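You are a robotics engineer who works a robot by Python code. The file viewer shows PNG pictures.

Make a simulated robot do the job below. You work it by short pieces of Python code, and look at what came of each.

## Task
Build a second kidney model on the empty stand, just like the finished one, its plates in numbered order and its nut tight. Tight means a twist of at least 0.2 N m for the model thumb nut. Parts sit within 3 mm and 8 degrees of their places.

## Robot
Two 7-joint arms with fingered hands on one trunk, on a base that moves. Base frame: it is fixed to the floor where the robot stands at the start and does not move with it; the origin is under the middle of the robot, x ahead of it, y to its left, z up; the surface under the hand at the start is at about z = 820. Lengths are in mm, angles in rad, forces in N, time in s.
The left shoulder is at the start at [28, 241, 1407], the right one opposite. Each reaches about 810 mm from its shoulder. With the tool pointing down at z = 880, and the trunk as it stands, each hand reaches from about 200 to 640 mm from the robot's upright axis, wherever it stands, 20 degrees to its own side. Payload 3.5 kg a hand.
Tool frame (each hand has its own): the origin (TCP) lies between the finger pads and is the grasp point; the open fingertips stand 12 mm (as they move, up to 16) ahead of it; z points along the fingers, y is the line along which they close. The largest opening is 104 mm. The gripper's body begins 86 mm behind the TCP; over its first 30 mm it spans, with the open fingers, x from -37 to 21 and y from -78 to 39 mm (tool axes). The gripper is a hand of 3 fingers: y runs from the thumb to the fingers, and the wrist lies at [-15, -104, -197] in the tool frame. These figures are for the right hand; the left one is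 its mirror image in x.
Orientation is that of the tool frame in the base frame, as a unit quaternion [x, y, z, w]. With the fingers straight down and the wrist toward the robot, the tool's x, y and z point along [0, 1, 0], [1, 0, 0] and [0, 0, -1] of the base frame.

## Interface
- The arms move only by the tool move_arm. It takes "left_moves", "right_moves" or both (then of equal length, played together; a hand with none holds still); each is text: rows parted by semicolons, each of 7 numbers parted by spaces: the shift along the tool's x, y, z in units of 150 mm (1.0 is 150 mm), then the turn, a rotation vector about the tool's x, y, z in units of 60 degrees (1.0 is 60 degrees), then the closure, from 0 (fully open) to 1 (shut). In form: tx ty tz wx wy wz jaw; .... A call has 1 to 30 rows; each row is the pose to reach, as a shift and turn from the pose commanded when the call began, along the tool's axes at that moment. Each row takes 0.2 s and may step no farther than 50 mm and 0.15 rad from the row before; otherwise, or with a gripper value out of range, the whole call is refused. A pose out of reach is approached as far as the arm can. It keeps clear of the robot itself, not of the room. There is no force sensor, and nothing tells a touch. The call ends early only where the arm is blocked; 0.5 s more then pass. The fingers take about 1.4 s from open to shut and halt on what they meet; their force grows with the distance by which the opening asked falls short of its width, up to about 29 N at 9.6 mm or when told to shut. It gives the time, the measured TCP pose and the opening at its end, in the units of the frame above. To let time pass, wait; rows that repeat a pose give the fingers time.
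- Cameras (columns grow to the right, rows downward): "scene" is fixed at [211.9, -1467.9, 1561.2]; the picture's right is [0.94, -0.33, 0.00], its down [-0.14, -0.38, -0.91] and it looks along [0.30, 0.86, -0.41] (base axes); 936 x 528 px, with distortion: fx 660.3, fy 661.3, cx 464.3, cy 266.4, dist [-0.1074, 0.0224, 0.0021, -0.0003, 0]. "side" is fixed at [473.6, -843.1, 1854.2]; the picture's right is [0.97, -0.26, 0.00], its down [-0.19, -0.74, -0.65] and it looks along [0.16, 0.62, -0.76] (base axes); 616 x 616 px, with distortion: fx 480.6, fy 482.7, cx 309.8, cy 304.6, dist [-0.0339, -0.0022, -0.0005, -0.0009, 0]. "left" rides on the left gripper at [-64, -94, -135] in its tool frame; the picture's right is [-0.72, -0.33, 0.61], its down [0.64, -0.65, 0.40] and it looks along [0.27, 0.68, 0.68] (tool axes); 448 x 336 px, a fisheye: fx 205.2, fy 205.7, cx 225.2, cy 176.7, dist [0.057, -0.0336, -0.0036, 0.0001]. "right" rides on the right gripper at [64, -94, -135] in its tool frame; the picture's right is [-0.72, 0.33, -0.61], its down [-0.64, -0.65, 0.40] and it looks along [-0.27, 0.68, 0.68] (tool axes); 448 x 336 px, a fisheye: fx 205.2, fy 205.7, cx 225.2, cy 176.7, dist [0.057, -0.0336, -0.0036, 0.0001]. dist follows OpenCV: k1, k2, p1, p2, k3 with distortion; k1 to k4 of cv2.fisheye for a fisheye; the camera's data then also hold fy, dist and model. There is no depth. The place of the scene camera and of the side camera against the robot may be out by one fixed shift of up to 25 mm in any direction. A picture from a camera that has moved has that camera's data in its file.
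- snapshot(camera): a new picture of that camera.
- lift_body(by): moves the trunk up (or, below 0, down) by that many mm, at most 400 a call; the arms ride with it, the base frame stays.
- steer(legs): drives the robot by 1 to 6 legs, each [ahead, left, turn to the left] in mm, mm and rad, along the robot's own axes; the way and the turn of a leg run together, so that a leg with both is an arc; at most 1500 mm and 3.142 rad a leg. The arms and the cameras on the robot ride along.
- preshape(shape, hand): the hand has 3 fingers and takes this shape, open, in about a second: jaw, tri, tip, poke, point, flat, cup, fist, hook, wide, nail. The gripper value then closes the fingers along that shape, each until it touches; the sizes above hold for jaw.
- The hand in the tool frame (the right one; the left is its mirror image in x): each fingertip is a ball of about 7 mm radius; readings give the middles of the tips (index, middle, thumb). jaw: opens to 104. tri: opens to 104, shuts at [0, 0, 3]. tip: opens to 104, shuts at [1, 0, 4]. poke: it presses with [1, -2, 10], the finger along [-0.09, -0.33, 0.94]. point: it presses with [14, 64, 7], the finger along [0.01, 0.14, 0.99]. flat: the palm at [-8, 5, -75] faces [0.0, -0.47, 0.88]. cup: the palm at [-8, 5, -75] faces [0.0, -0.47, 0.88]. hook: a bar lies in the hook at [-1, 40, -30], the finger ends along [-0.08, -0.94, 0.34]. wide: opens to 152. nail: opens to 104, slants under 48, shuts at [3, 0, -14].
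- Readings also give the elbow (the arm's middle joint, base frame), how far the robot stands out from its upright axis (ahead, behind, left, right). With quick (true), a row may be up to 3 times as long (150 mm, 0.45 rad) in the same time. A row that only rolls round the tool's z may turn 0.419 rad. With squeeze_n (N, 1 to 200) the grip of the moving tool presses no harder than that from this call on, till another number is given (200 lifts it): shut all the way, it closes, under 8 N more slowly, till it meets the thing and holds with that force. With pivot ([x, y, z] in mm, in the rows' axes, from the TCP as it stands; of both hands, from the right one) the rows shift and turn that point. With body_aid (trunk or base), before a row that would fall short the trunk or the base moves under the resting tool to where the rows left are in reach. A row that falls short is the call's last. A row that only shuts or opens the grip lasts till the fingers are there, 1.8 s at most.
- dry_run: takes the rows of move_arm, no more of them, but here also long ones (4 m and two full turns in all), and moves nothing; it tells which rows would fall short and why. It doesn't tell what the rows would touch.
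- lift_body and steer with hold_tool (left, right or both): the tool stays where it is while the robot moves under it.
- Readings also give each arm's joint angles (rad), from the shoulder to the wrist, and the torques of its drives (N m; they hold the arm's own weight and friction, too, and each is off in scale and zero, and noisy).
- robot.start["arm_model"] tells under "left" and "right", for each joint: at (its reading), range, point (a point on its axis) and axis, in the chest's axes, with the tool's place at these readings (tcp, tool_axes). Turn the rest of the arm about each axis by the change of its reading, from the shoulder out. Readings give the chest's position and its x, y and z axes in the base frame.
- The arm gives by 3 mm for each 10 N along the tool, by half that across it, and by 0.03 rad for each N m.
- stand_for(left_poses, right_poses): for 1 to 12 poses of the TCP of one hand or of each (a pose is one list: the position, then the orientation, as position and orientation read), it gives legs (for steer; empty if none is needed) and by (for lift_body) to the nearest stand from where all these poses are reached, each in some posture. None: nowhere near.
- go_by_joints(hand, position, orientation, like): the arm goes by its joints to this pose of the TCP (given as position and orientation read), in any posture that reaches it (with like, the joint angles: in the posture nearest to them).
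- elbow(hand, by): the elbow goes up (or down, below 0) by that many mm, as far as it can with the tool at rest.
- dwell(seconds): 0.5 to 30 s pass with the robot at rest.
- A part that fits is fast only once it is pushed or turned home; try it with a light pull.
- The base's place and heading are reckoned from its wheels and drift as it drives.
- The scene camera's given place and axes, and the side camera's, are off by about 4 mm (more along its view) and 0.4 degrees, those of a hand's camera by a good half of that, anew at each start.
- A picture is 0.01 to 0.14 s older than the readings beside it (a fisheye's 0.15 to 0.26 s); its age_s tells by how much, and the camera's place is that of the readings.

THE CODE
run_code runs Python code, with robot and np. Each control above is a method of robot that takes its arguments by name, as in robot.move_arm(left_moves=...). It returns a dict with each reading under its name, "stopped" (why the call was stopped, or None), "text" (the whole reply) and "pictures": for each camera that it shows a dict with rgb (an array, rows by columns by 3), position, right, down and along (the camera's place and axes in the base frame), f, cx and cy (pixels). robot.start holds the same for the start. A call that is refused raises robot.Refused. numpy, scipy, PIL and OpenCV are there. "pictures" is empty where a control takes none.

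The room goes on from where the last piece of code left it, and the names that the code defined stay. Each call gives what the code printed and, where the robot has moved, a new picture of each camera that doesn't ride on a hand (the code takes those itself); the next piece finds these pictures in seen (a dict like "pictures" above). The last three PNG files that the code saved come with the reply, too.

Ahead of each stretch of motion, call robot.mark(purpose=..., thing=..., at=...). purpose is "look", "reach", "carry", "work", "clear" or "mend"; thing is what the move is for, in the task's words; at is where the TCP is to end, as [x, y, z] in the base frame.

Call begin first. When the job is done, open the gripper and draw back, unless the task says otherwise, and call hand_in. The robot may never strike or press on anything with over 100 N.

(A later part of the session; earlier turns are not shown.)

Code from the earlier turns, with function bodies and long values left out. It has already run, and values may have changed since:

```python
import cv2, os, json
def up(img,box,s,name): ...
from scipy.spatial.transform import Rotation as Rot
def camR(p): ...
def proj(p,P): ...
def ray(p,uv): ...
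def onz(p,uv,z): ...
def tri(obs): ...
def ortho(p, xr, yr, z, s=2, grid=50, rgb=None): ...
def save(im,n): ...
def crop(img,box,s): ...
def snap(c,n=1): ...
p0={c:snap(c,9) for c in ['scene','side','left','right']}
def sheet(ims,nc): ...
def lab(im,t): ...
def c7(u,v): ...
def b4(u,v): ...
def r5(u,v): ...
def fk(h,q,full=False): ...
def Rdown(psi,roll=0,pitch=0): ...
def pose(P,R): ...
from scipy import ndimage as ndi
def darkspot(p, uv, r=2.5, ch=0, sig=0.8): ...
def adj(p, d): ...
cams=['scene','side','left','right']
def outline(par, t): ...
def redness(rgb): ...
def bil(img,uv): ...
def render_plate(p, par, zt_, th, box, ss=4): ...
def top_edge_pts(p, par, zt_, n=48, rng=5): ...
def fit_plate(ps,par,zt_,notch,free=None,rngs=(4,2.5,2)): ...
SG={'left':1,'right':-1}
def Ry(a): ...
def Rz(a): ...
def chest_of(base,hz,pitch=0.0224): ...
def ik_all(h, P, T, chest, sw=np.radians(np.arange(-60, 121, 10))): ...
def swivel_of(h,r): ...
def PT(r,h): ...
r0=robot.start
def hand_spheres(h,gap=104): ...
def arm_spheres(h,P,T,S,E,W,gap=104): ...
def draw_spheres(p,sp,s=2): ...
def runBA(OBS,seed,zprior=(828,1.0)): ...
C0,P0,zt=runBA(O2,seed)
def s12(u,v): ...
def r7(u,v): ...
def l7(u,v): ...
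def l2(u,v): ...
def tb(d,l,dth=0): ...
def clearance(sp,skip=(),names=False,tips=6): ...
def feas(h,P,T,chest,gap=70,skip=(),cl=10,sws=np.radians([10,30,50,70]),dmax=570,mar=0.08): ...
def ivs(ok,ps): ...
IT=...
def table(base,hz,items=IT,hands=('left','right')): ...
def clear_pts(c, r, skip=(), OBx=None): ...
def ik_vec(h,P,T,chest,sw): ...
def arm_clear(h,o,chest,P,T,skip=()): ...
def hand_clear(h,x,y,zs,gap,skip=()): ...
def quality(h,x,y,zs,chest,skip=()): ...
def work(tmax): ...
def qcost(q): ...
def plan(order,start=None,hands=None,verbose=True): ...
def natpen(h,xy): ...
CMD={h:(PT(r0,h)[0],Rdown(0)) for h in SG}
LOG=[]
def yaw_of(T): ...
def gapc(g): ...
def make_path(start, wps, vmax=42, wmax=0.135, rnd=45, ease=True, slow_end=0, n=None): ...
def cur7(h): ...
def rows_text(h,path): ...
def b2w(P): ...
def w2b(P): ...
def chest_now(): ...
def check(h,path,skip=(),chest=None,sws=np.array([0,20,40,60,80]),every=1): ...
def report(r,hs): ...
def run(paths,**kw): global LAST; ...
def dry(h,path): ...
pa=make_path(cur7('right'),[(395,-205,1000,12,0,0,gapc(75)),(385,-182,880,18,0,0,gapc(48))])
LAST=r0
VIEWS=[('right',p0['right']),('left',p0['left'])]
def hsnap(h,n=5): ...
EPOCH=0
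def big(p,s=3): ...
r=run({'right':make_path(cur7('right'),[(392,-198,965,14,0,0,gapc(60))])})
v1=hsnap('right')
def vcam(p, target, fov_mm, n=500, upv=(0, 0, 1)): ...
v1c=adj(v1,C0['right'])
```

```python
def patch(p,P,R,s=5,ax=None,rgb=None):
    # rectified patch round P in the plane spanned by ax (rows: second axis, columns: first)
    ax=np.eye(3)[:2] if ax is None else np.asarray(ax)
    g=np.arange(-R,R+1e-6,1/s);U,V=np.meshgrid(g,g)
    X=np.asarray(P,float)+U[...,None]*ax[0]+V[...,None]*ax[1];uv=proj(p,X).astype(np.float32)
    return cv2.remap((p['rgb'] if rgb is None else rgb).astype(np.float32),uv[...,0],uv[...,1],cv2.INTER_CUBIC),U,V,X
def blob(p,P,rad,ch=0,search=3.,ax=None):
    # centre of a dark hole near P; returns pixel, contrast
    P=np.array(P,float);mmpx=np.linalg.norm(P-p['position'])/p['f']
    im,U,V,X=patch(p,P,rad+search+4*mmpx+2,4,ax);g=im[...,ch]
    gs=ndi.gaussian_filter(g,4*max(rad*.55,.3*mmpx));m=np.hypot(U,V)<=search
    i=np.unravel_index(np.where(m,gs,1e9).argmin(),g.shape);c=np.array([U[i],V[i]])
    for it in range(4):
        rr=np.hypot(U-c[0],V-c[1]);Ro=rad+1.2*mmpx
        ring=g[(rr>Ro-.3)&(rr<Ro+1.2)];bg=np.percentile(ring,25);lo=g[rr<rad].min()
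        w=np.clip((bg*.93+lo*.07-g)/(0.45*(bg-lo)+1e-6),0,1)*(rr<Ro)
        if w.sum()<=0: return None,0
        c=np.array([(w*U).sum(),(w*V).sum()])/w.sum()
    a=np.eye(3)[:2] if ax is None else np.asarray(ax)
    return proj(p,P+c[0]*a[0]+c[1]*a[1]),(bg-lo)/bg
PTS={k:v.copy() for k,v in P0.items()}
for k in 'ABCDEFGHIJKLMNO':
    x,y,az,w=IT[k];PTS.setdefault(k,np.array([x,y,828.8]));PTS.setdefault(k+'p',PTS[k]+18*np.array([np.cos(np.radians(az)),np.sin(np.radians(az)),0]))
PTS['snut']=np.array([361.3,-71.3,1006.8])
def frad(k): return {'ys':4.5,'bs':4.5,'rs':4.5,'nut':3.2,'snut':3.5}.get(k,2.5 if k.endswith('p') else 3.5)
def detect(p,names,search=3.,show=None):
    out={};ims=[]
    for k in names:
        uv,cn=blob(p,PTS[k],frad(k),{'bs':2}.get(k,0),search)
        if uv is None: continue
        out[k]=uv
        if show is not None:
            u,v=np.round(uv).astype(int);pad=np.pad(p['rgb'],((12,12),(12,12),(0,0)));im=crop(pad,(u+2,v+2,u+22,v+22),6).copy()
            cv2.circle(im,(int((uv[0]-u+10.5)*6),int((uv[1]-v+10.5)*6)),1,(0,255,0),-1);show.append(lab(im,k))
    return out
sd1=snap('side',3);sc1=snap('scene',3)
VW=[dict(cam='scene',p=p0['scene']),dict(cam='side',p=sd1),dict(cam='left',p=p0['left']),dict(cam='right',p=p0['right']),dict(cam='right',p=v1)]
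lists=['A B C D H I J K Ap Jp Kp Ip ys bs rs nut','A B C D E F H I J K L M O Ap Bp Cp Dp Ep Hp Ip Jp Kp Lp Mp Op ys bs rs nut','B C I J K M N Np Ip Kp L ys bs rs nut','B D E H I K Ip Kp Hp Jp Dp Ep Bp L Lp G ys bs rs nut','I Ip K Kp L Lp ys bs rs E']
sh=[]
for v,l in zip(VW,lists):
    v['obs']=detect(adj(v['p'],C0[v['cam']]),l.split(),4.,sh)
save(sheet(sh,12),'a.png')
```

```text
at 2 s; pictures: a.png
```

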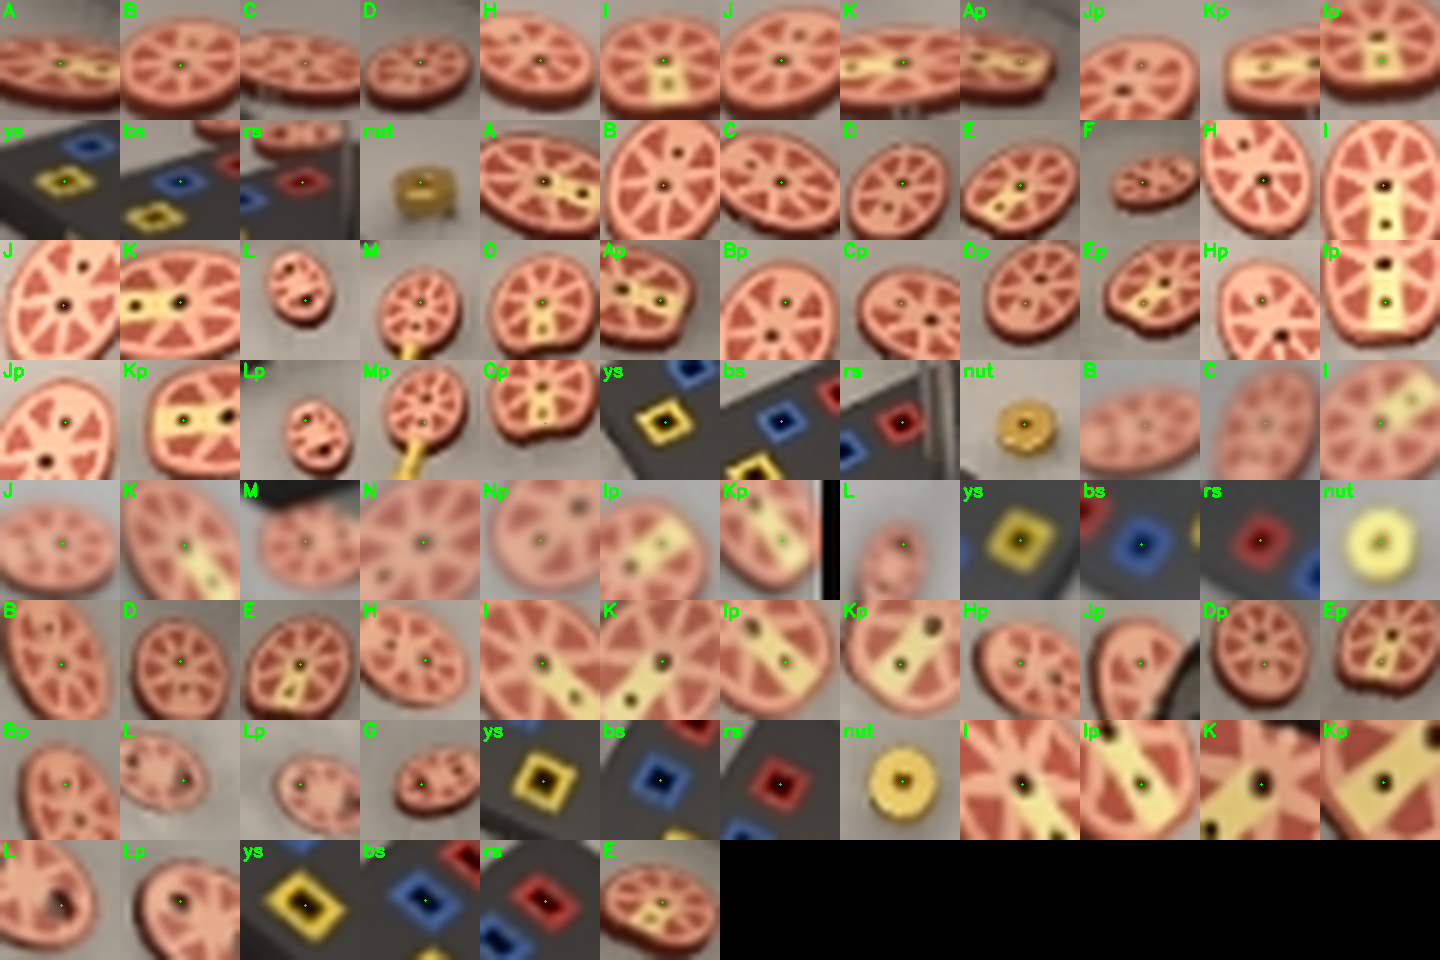

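```python
from scipy.sparse import lil_matrix
VW[1]['obs'].pop('Op',None);VW[0]['obs'].pop('nut',None)
CAL={c:C0[c].copy() for c in cams};ZT=828.8;SHIFT=np.array([-8,-22,10.]);EPT={0:np.zeros(3)}
def world_cam(p,cal,dv=None,ep=None):
    q=adj(p,cal)
    if dv is not None:
        # small pose error of the reading, about the TCP
        R=Rot.from_rotvec(dv[3:]).as_matrix();t=np.asarray(p['position'])+camR(p).T@[-4,-10,176]
        q['position']=t+R@(q['position']-t)+dv[:3]
        for a in('right','down','along'): q[a]=R@q[a]
    if ep is not None:
        R=Rz(ep[2]);q['position']=R@q['position']+[ep[0],ep[1],0]
        for a in('right','down','along'): q[a]=R@q[a]
    return q
def isplate(n): return n[0].isupper()
def BA(verbose=True,zprior=(829,2.5)):
    global ZT,SHIFT
    names=sorted(set(k for v in VW for k in v['obs']));ni={n:i for i,n in enumerate(names)}
    hv=[i for i,v in enumerate(VW) if v['cam'] in SG];eps=sorted(e for e in EPT if e>0)
    oV=28;oE=oV+6*len(hv);oP=oE+3*len(eps);vi={j:oV+6*i for i,j in enumerate(hv)}
    x0=np.concatenate([SHIFT]+[CAL[c]-(np.r_[SHIFT,0,0,0] if c not in SG else 0) for c in cams]+[[ZT]]+[VW[j].get('dv',np.zeros(6)) for j in hv]+[EPT[e] for e in eps]+[PTS[n] for n in names])
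    def camof(x,j):
        v=VW[j];ci=cams.index(v['cam']);cal=x[3+6*ci:9+6*ci].copy()
        if v['cam'] not in SG: cal[:3]+=x[:3];return world_cam(v['p'],cal)
        e=v['p'].get('epoch',0)
        return world_cam(v['p'],cal,x[vi[j]:vi[j]+6],x[oE+3*eps.index(e):oE+3*eps.index(e)+3] if e else None)
    def blocks(x,pattern=False):
        r=[];pat=[];P=x[oP:].reshape(-1,3)
        for j,v in enumerate(VW):
            ks=list(v['obs'])
            if not ks: continue
            idx=[ni[k] for k in ks];sg=np.array([v.get('sig',{}).get(k,0.25) for k in ks])
            r.append(((proj(camof(x,j),P[idx])-np.array([v['obs'][k] for k in ks]))/sg[:,None]).ravel())
            if pattern:
                ci=cams.index(v['cam']);cols=list(range(3+6*ci,9+6*ci))
                if j in vi:
                    cols+=list(range(vi[j],vi[j]+6));e=v['p'].get('epoch',0)
                    if e: cols+=list(range(oE+3*eps.index(e),oE+3*eps.index(e)+3))
                else: cols+=[0,1,2]
                for i in idx: pat+=[cols+[oP+3*i,oP+3*i+1,oP+3*i+2]]*2
        nobs=sum(len(a) for a in r)
        sc=np.concatenate([[14]*3]+[[2.5*s]*3+[0.004*s]*3 for s in(1,1,.55,.55)]+[[zprior[1]]]+[[.45]*3+[.002]*3]*len(hv)+[[15,15,.03]]*len(eps))
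        x00=np.zeros(oP);x00[27]=zprior[0]
        r.append((x[:oP]-x00)/sc);pat+=[[i] for i in range(oP)]
        pl=[i for i,n in enumerate(names) if isplate(n)];r.append((P[pl,2]-x[27])/0.15);pat+=[[27,oP+3*i+2] for i in pl]
        so=[ni[n] for n in('ys','bs','rs')];r.append((P[so[1:],2]-P[so[0],2])/0.1);pat+=[[oP+3*so[0]+2,oP+3*i+2] for i in so[1:]]
        r.append(((P-x0[oP:].reshape(-1,3))/50).ravel());pat+=[[i] for i in range(oP,len(x))]
        r=np.concatenate(r)
        return (r,pat,nobs) if pattern else r
    r,pat,nobs=blocks(x0,True);J=lil_matrix((len(r),len(x0)),dtype=int)
    for i,c in enumerate(pat): J[i,c]=1
    from scipy.optimize._numdiff import approx_derivative,group_columns
    J=J.tocsr();gr=group_columns(J);x=x0.copy()
    for it in range(8):
        r=blocks(x);Jm=approx_derivative(blocks,x,method='2-point',abs_step=1e-5,f0=r,sparsity=(J,gr)).toarray()
        w=np.ones(len(r));w[:nobs]=1/np.sqrt(1+(r[:nobs]/(2.0 if it>1 else 20))**2)
        H=(Jm*w[:,None]).T@(Jm*w[:,None]);x-=np.linalg.solve(H,(Jm*w[:,None]).T@(r*w))
    sd=np.sqrt(np.diag(np.linalg.inv(H)));r=blocks(x)
    SHIFT=x[:3].copy();ZT=x[27]
    for i,c in enumerate(cams): CAL[c]=x[3+6*i:9+6*i]+(np.r_[SHIFT,0,0,0] if c not in SG else 0)
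    for j in hv: VW[j]['dv']=x[vi[j]:vi[j]+6].copy()
    for i,e in enumerate(eps): EPT[e]=x[oE+3*i:oE+3*i+3].copy()
    for n in names: PTS[n]=x[oP+3*ni[n]:oP+3*ni[n]+3].copy();PSD[n]=sd[oP+3*ni[n]:oP+3*ni[n]+3]
    for j,v in enumerate(VW): v['c']=camof(x,j)
    if verbose:
        print('ZT %.2f +- %.2f  rms %.2f'%(ZT,sd[27],np.sqrt(np.mean(r[:nobs]**2))),'shift',SHIFT.round(1))
        for i,c in enumerate(cams): print(c,CAL[c][:3].round(2),np.degrees(CAL[c][3:]).round(2),'+-',sd[3+6*i:6+6*i].round(1))
        for j in hv[-verbose-1:]:
            v=VW[j];print(j,v['cam'],'dv',v['dv'][:3].round(2),np.degrees(v['dv'][3:]).round(2),{k:np.round(proj(v['c'],PTS[k])-q,1).tolist() for k,q in v['obs'].items() if np.linalg.norm(proj(v['c'],PTS[k])-q)>.4})
        if eps: print('epochs',{e:(EPT[e][:2].round(1).tolist(),round(np.degrees(EPT[e][2]),2)) for e in eps[-2:]})
PSD={}
def b3(u,v): return np.array([(u+.5)/3-.5,(v+.5)/3-.5])
VW[4]['obs']['snut']=b3(333,222.5);VW[3]['obs']['snut']=np.array(r7(310,339));VW[2]['obs']['snut']=np.array(l7(1111,133))
BA(3)
print({k:PTS[k].round(1).tolist() for k in PTS})
```

```text
ZT 830.94 +- 1.44  rms 0.34 shift [ -7.3 -25.8  13.2]
scene [ -6.55 -26.76  12.45] [-0.1   0.02 -0.29] +- [2.2 2.2 2.2]
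side [ -8.36 -25.69  14.46] [-0.02  0.02 -0.07] +- [2.2 2.2 2.2]
left [ 0.58 -0.7   2.06] [-0.08  0.   -0.12] +- [1.1 1.1 1. ]
right [-0.11  0.3  -1.32] [-0.08  0.03  0.11] +- [1. 1. 1.]
2 left dv [ 0.18 -0.03 -0.16] [-0.03  0.03  0.12] {}
3 right dv [-0.3  -0.16  0.12] [-0.03  0.09  0.06] {}
4 right dv [ 0.13  0.22 -0.04] [ 0.07 -0.07 -0.17] {}
{'A': [810.9, -155.9, 830.9], 'Ap': [826.0, -166.3, 831.0], 'B': [698.7, -221.6, 830.9], 'C': [710.9, -17.5, 830.9], 'D': [711.5, 120.4, 830.9], 'E': [657.0, 213.2, 830.9], 'H': [593.8, -321.6, 830.9], 'Hp': [589.8, -303.9, 830.9], 'I': [492.5, -222.9, 830.9], 'Ip': [489.6, -240.9, 830.9], 'J': [489.9, -350.4, 830.9], 'Jp': [500.5, -336.0, 830.9], 'K': [391.4, -272.8, 831.0], 'Kp': [373.4, -269.5, 831.0], 'M': [414.9, 308.9, 830.9], 'bs': [558.5, -5.4, 846.1], 'nut': [462.8, -9.9, 835.2], 'rs': [589.1, 4.5, 846.1], 'ys': [540.1, -34.4, 846.1], 'Bp': [709.3, -206.5, 830.9], 'Cp': [699.5, -3.6, 830.9], 'Dp': [700.4, 106.1, 830.9], 'Ep': [642.8, 201.0, 830.9], 'F': [628.5, 372.3, 830.9], 'Fp': [646.8, 384.5, 828.8], 'G': [600.1, 88.0, 830.9], 'Gp': [621.4, 85.3, 828.8], 'L': [385.6, -183.8, 831.0], 'Lp': [380.5, -166.3, 830.9], 'Mp': [412.0, 290.1, 830.9], 'N': [305.8, 118.9, 830.9], 'Np': [302.7, 136.6, 830.9], 'O': [260.7, 243.7, 830.9], 'Op': [261.4, 220.0, 828.8], 'snut': [361.1, -71.9, 1007.3]}
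at 2 s; pictures: none, as the robot has not moved
```

```python
def vcam_map(p,target,fov_mm,n,upv=(0,0,1)):
    o=np.asarray(p['position']);a=np.array(target,float)-o;D=np.linalg.norm(a);a/=D
    rt=np.cross(a,upv);rt/=np.linalg.norm(rt);dn=np.cross(a,rt)
    def f(P):
        q=np.asarray(P,float)-o;return np.stack([q@rt,q@dn],-1)/(q@a)[...,None]*D/fov_mm*n+n/2-.5
    def inv(uv):
        uv=(np.asarray(uv,float)+.5-n/2)/n*fov_mm;return proj(p,np.array(target)+uv[...,0:1]*rt+uv[...,1:2]*dn)
    return f,inv
def poly(im,q,col=(0,255,255),closed=True): cv2.polylines(im,[np.round(q*16).astype(np.int32)],closed,col,1,cv2.LINE_AA,4)
GEO={'L':(36,24.5,7.3,0),'F':(54,38,5,0),'M':(60,43,4.7,0),'J':(66,47,4.8,0),'N':(68,50,1,0),'K':(72.5,51,2.7,4.5),'A':(72,52,1,5),'E':(73,52,1,7),'O':(74,53,1,6),'I':(75,53.5,2,5),'C':(72,52,1.8,0),'B':(71.5,51,4.2,0),'D':(66,47,5.3,0),'H':(60,42,7.2,0),'G':(41,30,7.7,0)}
tt=np.linspace(0,2*np.pi,100)
def overlay_stack(p,order,tg,fov,n=1100,t=9):
    im=vcam(p,tg,fov,n).copy();f,_=vcam_map(p,tg,fov,n)
    for i,k in enumerate(order):
        if k=='-': continue
        a,b,c,nd=GEO[k];o=outline([*PTS['snut'][:2],np.radians(107.3),a/2,b/2,c,nd],tt)
        tg_=np.gradient(o,axis=0);nr=np.stack([tg_[:,1],-tg_[:,0]],-1);nr/=np.linalg.norm(nr,axis=1)[:,None];d=p['position'][:2]-o;d/=np.linalg.norm(d,axis=1)[:,None]
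        q=f(np.c_[o,np.full(len(o),PTS['ys'][2]+t*(i+1))])
        for x in q[(d*nr).sum(1)>-.3]: cv2.circle(im,tuple(np.round(x).astype(int)),1,(0,255,255) if i%2 else (0,255,0),-1)
    return im
save(overlay_stack(VW[4]['c'],'LFMJNKAEOICBDHG',(355,-62,945),120),'a.png')
save(overlay_stack(VW[0]['c'],'LFMJNKAEOICBDHG',(358,-68,925),190),'b.png')
```

```text
at 2 s; pictures: a.png, b.png
```

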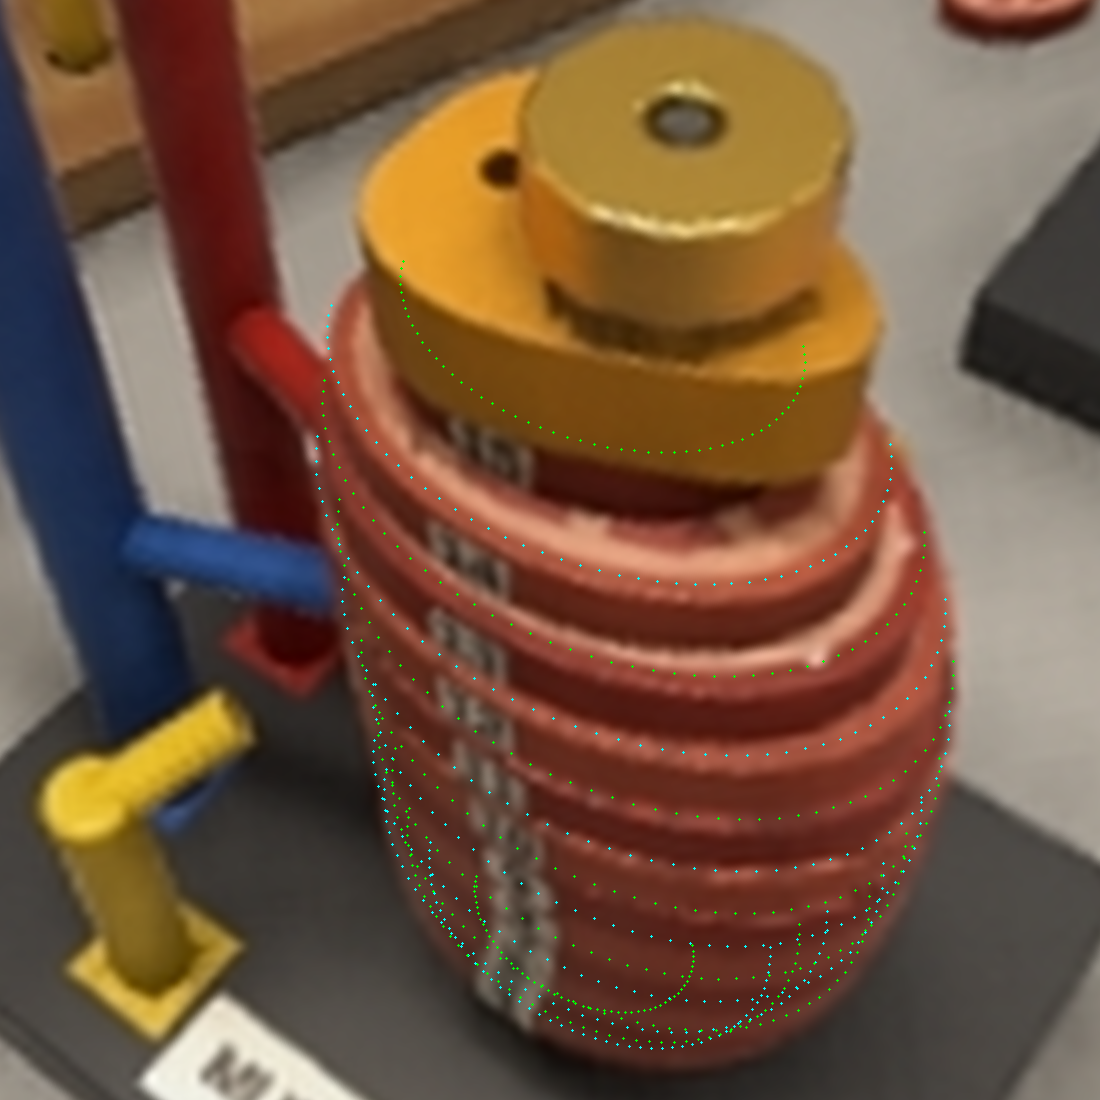

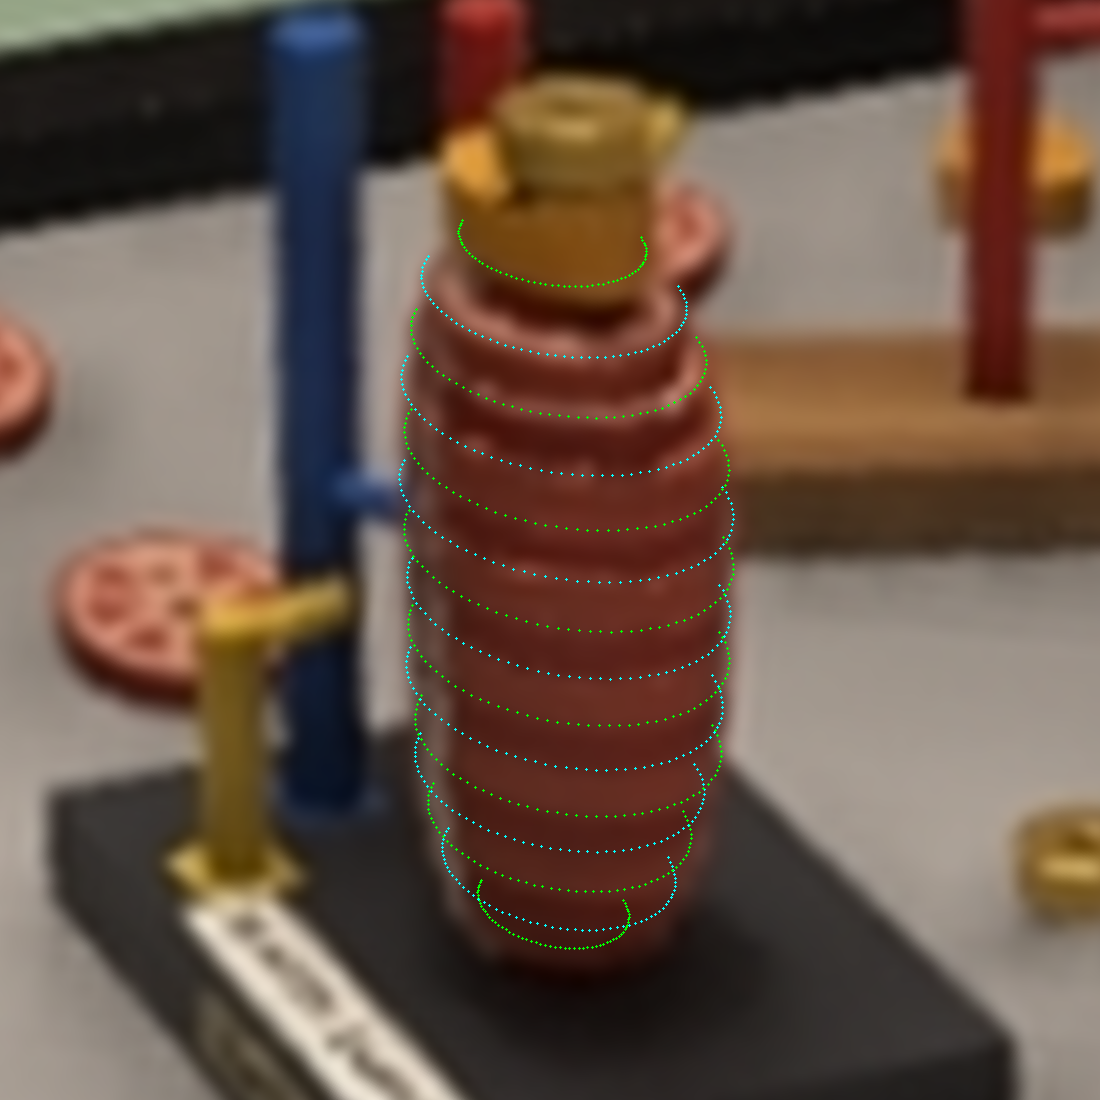

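```python
def plate_pose(k):
    d=PTS[k+'p']-PTS[k];return PTS[k].copy(),np.degrees(np.arctan2(d[1],d[0]))
def uvec(az): return np.array([np.cos(np.radians(az)),np.sin(np.radians(az)),0])
Pm,az=plate_pose('L');G_=Pm+8.5*uvec(az);print(G_,az)
r=run({'right':make_path(cur7('right'),[(G_[0],G_[1],852,az-90,0,0,gapc(43))],slow_end=3)})
v2=hsnap('right');save(big(v2),'a.png')
v2c=adj(v2,CAL['right'])
save(overlay_stack(v2c,'LFMJNKAEOICBDHG',(358,-68,905),150),'b.png')
save(sheet([vcam(v2c,(385,-176,828),60),vcam(v2c,(594,-315,828),90),vcam(v2c,(490,-350,828),90),vcam(v2c,(596,-72,990),70)],2),'c.png')
```

```text
[ 383.24330927 -175.62154353  830.96396752] 106.0902974522605
t3.5 right pos [ 382.9 -174.9  850.6] err [-0.3  0.7 -1.4] rot err [-0.09  0.07 -0.24] gap 43.5 swivel 21 q [-0.06, 0.26, -0.35, 1.61, 0.15, -0.81, 0.11] tips [[6.2, 29.0, 4.5], [-9.9, 29.3, 4.1], [-0.2, -30.1, 2.6]]
at 4 s; pictures: scene, side, a.png, b.png, c.png
```

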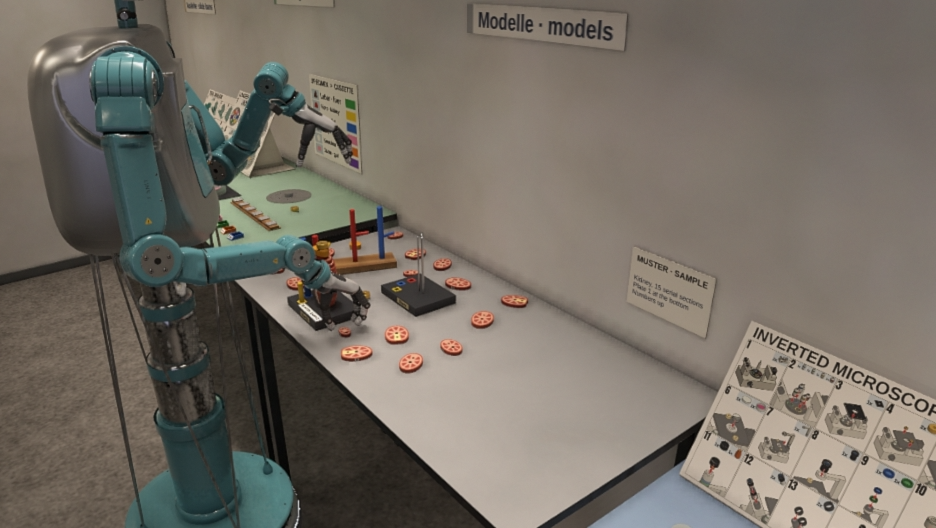

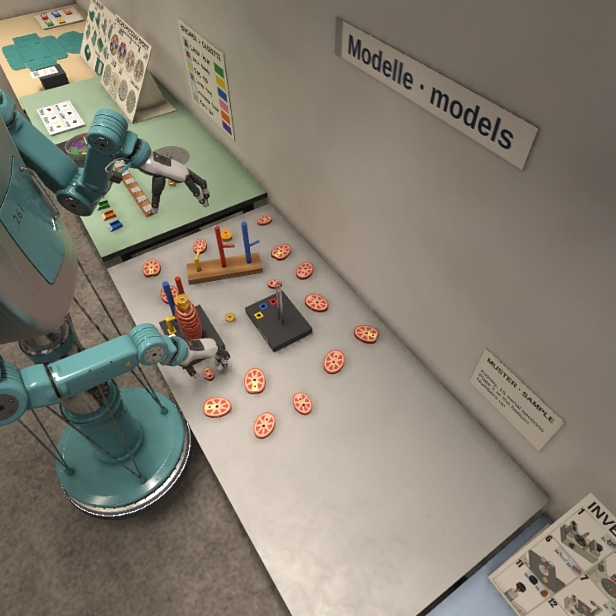

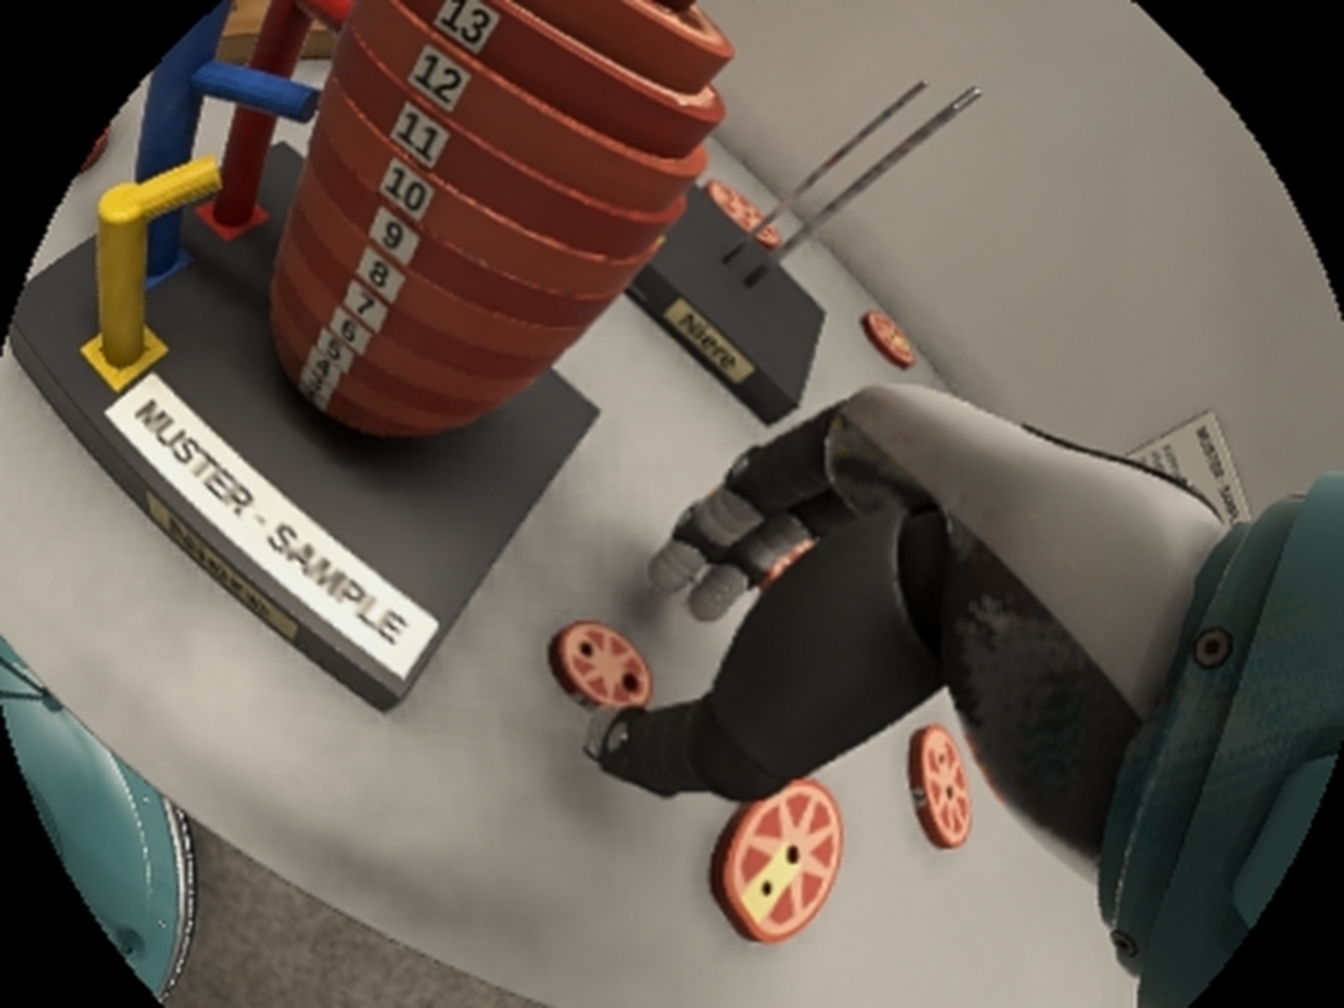

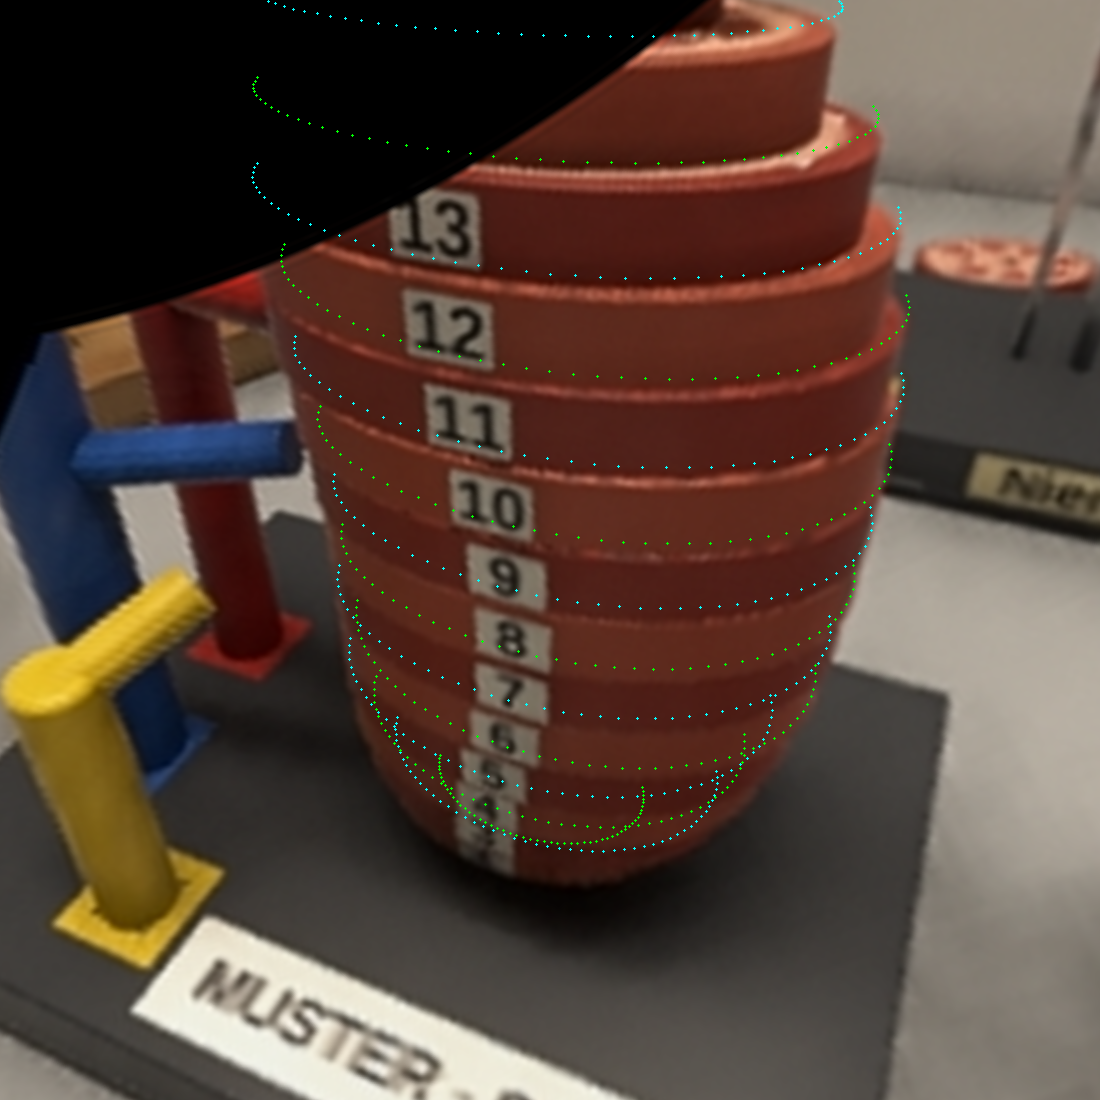

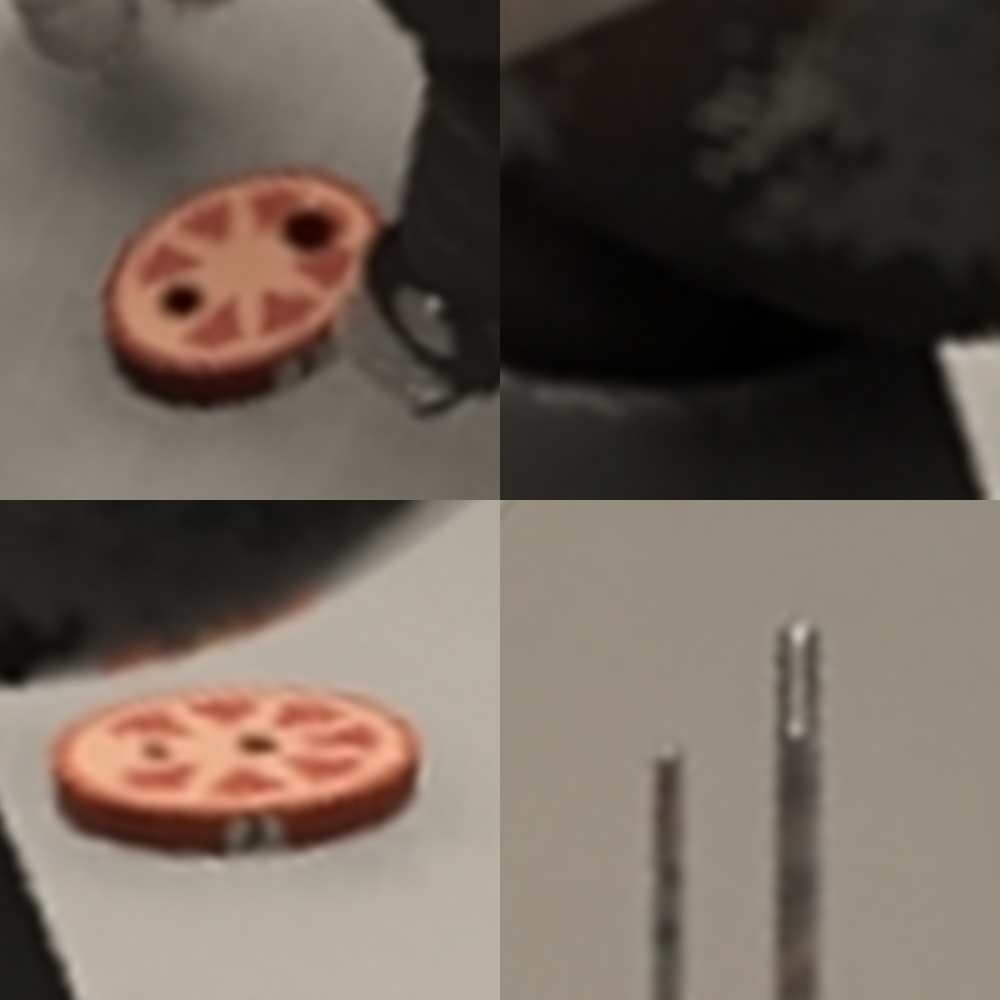

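```python
def addview(p,names,search=3.,manual=None,showname=None,verbose=1,cam=None):
    cam=cam or p['hand'];e=p.get('epoch',0)
    c=world_cam(p,CAL[cam],None,EPT[e] if (e and cam in SG) else None);sh=[]
    v=dict(cam=cam,p=p,obs=detect(c,names.split(),search,sh),sig={});v['obs'].update(manual or {})
    for k in v['obs']:
        if k in PTS and np.linalg.norm(PTS[k]-c['position'])>380 and cam in SG: v['sig'][k]=0.3
    VW.append(v);BA(verbose)
    if showname and sh: save(sheet(sh,10),showname)
    return v
w2=addview(v2,'L Lp K Kp J Jp',showname='a.png')
print(PTS['L'],PTS['Lp'],np.linalg.norm(PTS['L']-PTS['Lp']),np.linalg.norm(PTS['K']-PTS['Kp']))
def rod_profile(c,xy,z0,z1,half=9,s=8):
    o=np.asarray(c['position']);d=np.r_[np.array(xy)-o[:2],0];d/=np.linalg.norm(d);rt=np.cross(d,[0,0,1])
    g=np.arange(-half,half+1e-6,1/s);zs=np.arange(z1,z0,-1/s)
    X=np.r_[xy,0]+g[None,:,None]*rt+zs[:,None,None]*np.array([0,0,1.]);uv=proj(c,X).astype(np.float32)
    return cv2.remap(c['rgb'],uv[...,0],uv[...,1],cv2.INTER_CUBIC),g,zs,rt
ims=[]
for j in [0,1,3,4,5]:
    im,g,zs,rt=rod_profile(VW[j]['c'],(596.5,-78.5),835,1020,25,6);im=im.copy()
    for z in range(840,1020,10): cv2.putText(im,str(z),(0,int((1020-z)*6)+4),0,.35,(0,255,0));im[int((1020-z)*6),30:40]=(0,255,0)
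    im[::8,150]=(0,255,0);ims.append(im)
save(np.hstack(ims),'b.png')
```

```text
ZT 829.68 +- 1.25  rms 0.35 shift [ -8.1 -28.8  13.9]
scene [ -7.59 -30.23  12.92] [-0.1   0.02 -0.29] +- [2.2 2.2 2.2]
side [ -8.95 -28.21  15.25] [ 0.01  0.03 -0.06] +- [2.2 2.2 2.2]
left [ 0.5  -0.63  1.79] [-0.11  0.01 -0.1 ] +- [1.1 1.  1. ]
right [ 0.26  0.39 -1.45] [-0.12 -0.01  0.09] +- [1. 1. 1.]
4 right dv [-0.34  0.32 -0.31] [ 0.1  -0.02 -0.2 ] {}
5 right dv [ 0.52 -0.14  0.27] [-0.04 -0.01  0.06] {}
[ 385.15187682 -183.99923713  829.69905759] [ 380.11378264 -166.46693317  829.67984654] 18.241832260833757 18.316111248073994
at 4 s; pictures: a.png, b.png
```

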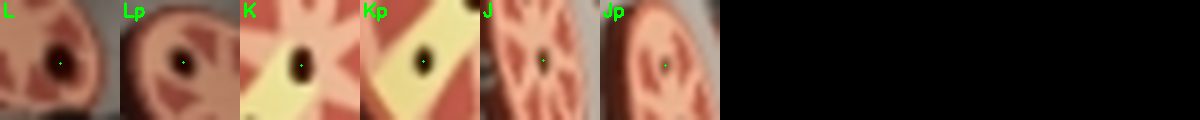

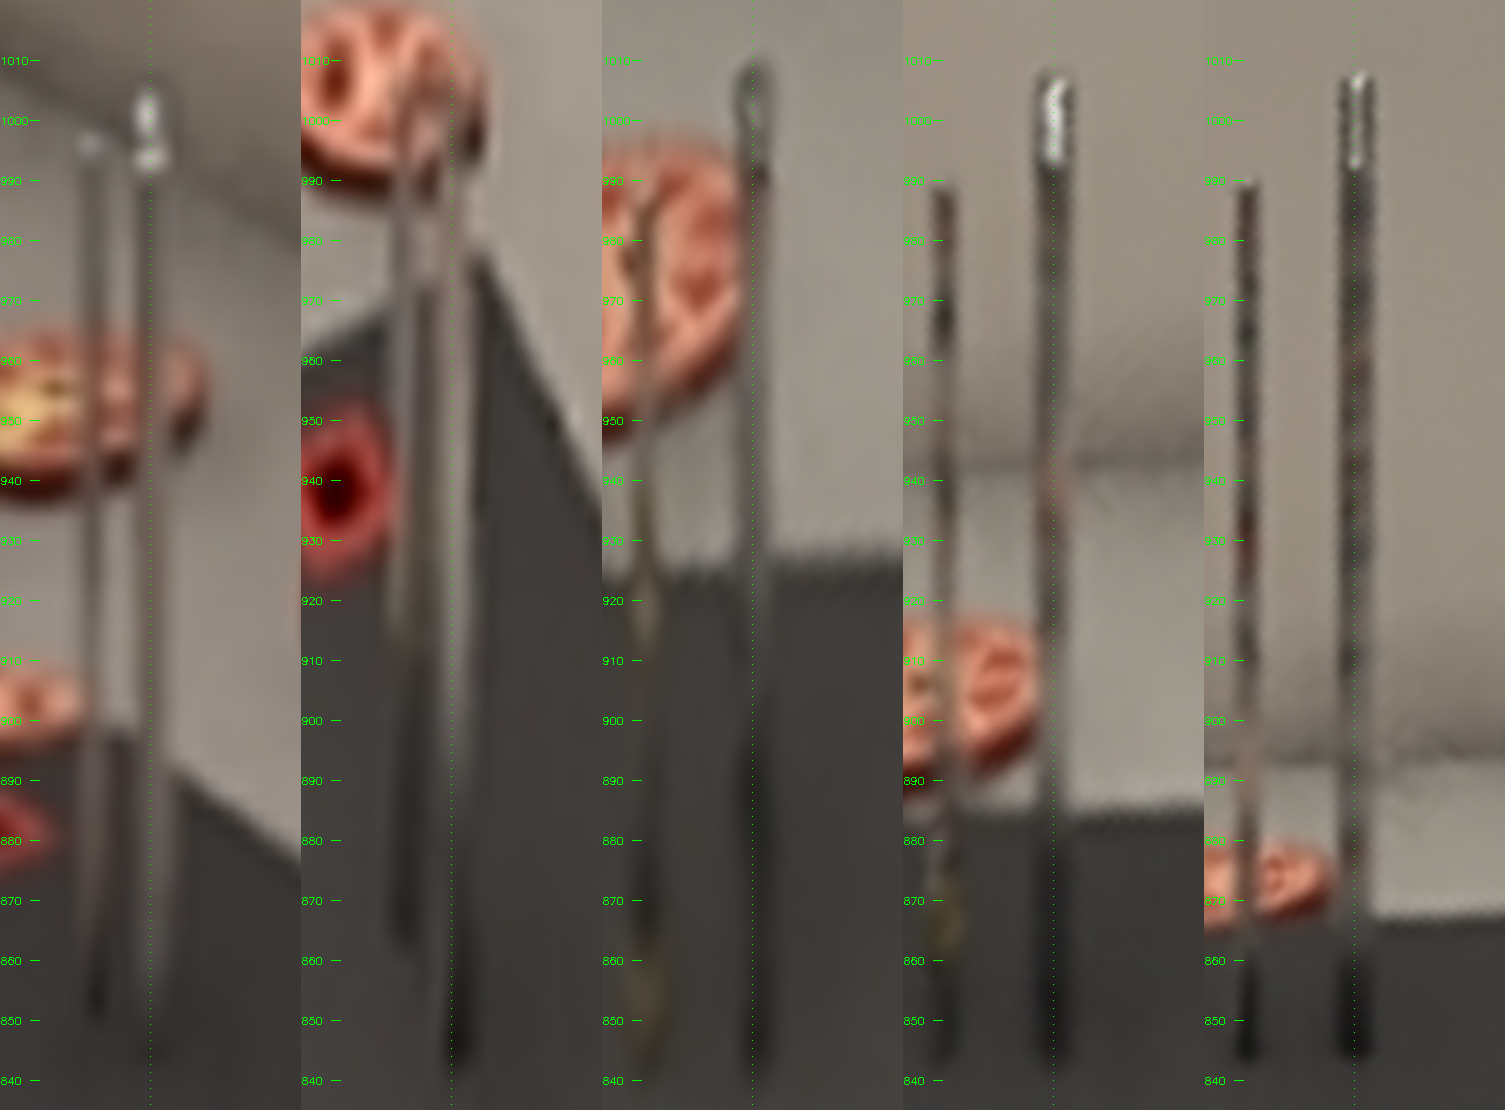

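```python
Pm,az=plate_pose('L');G_=Pm+8.5*uvec(az)
PITCH=-1.5
pa=make_path(cur7('right'),[(G_[0],G_[1]-0.4,832.3,az-90,0,PITCH,gapc(40))],slow_end=3,n=3)
r=run({'right':pa})
print(r['right_joint torques'],LOG[-2][1]['right_joint torques'])
w=cur7('right');w[6]=1
r=run({'right':w[None]},squeeze_n=10)
print(r['right_joint torques'])
v3=hsnap('right');save(crop(v3['rgb'],(160,160,280,280),8),'a.png')
```

```text
t4.6 right pos [ 383.3 -174.8  831.4] err [ 0.5  1.4 -0.9] rot err [ 0.34  0.16 -0.18] gap 39.7 swivel 21 q [-0.06, 0.25, -0.36, 1.54, 0.14, -0.7, 0.1] tips [[5.5, 27.0, 4.1], [-10.5, 26.5, 4.3], [0.9, -27.0, 2.7]]
[4.11, 1.11, 1.32, 4.37, 0.05, 0.25, -0.03] [5.49, 0.99, 1.41, 4.72, 0.01, 0.58, 0.0]
t5.9 right pos [ 383.3 -176.4  832.9] err [ 0.5 -0.2  0.6] rot err [ 0.32  0.32 -0.18] gap 16.1 swivel 21 q [-0.06, 0.25, -0.36, 1.54, 0.15, -0.7, 0.1] tips [[5.6, 16.0, 5.2], [-11.0, 16.3, 4.8], [-0.3, -20.6, 4.6]]
[3.96, 1.39, 1.47, 3.89, -0.02, 0.58, -0.04]
at 6 s; pictures: scene, side, a.png
```

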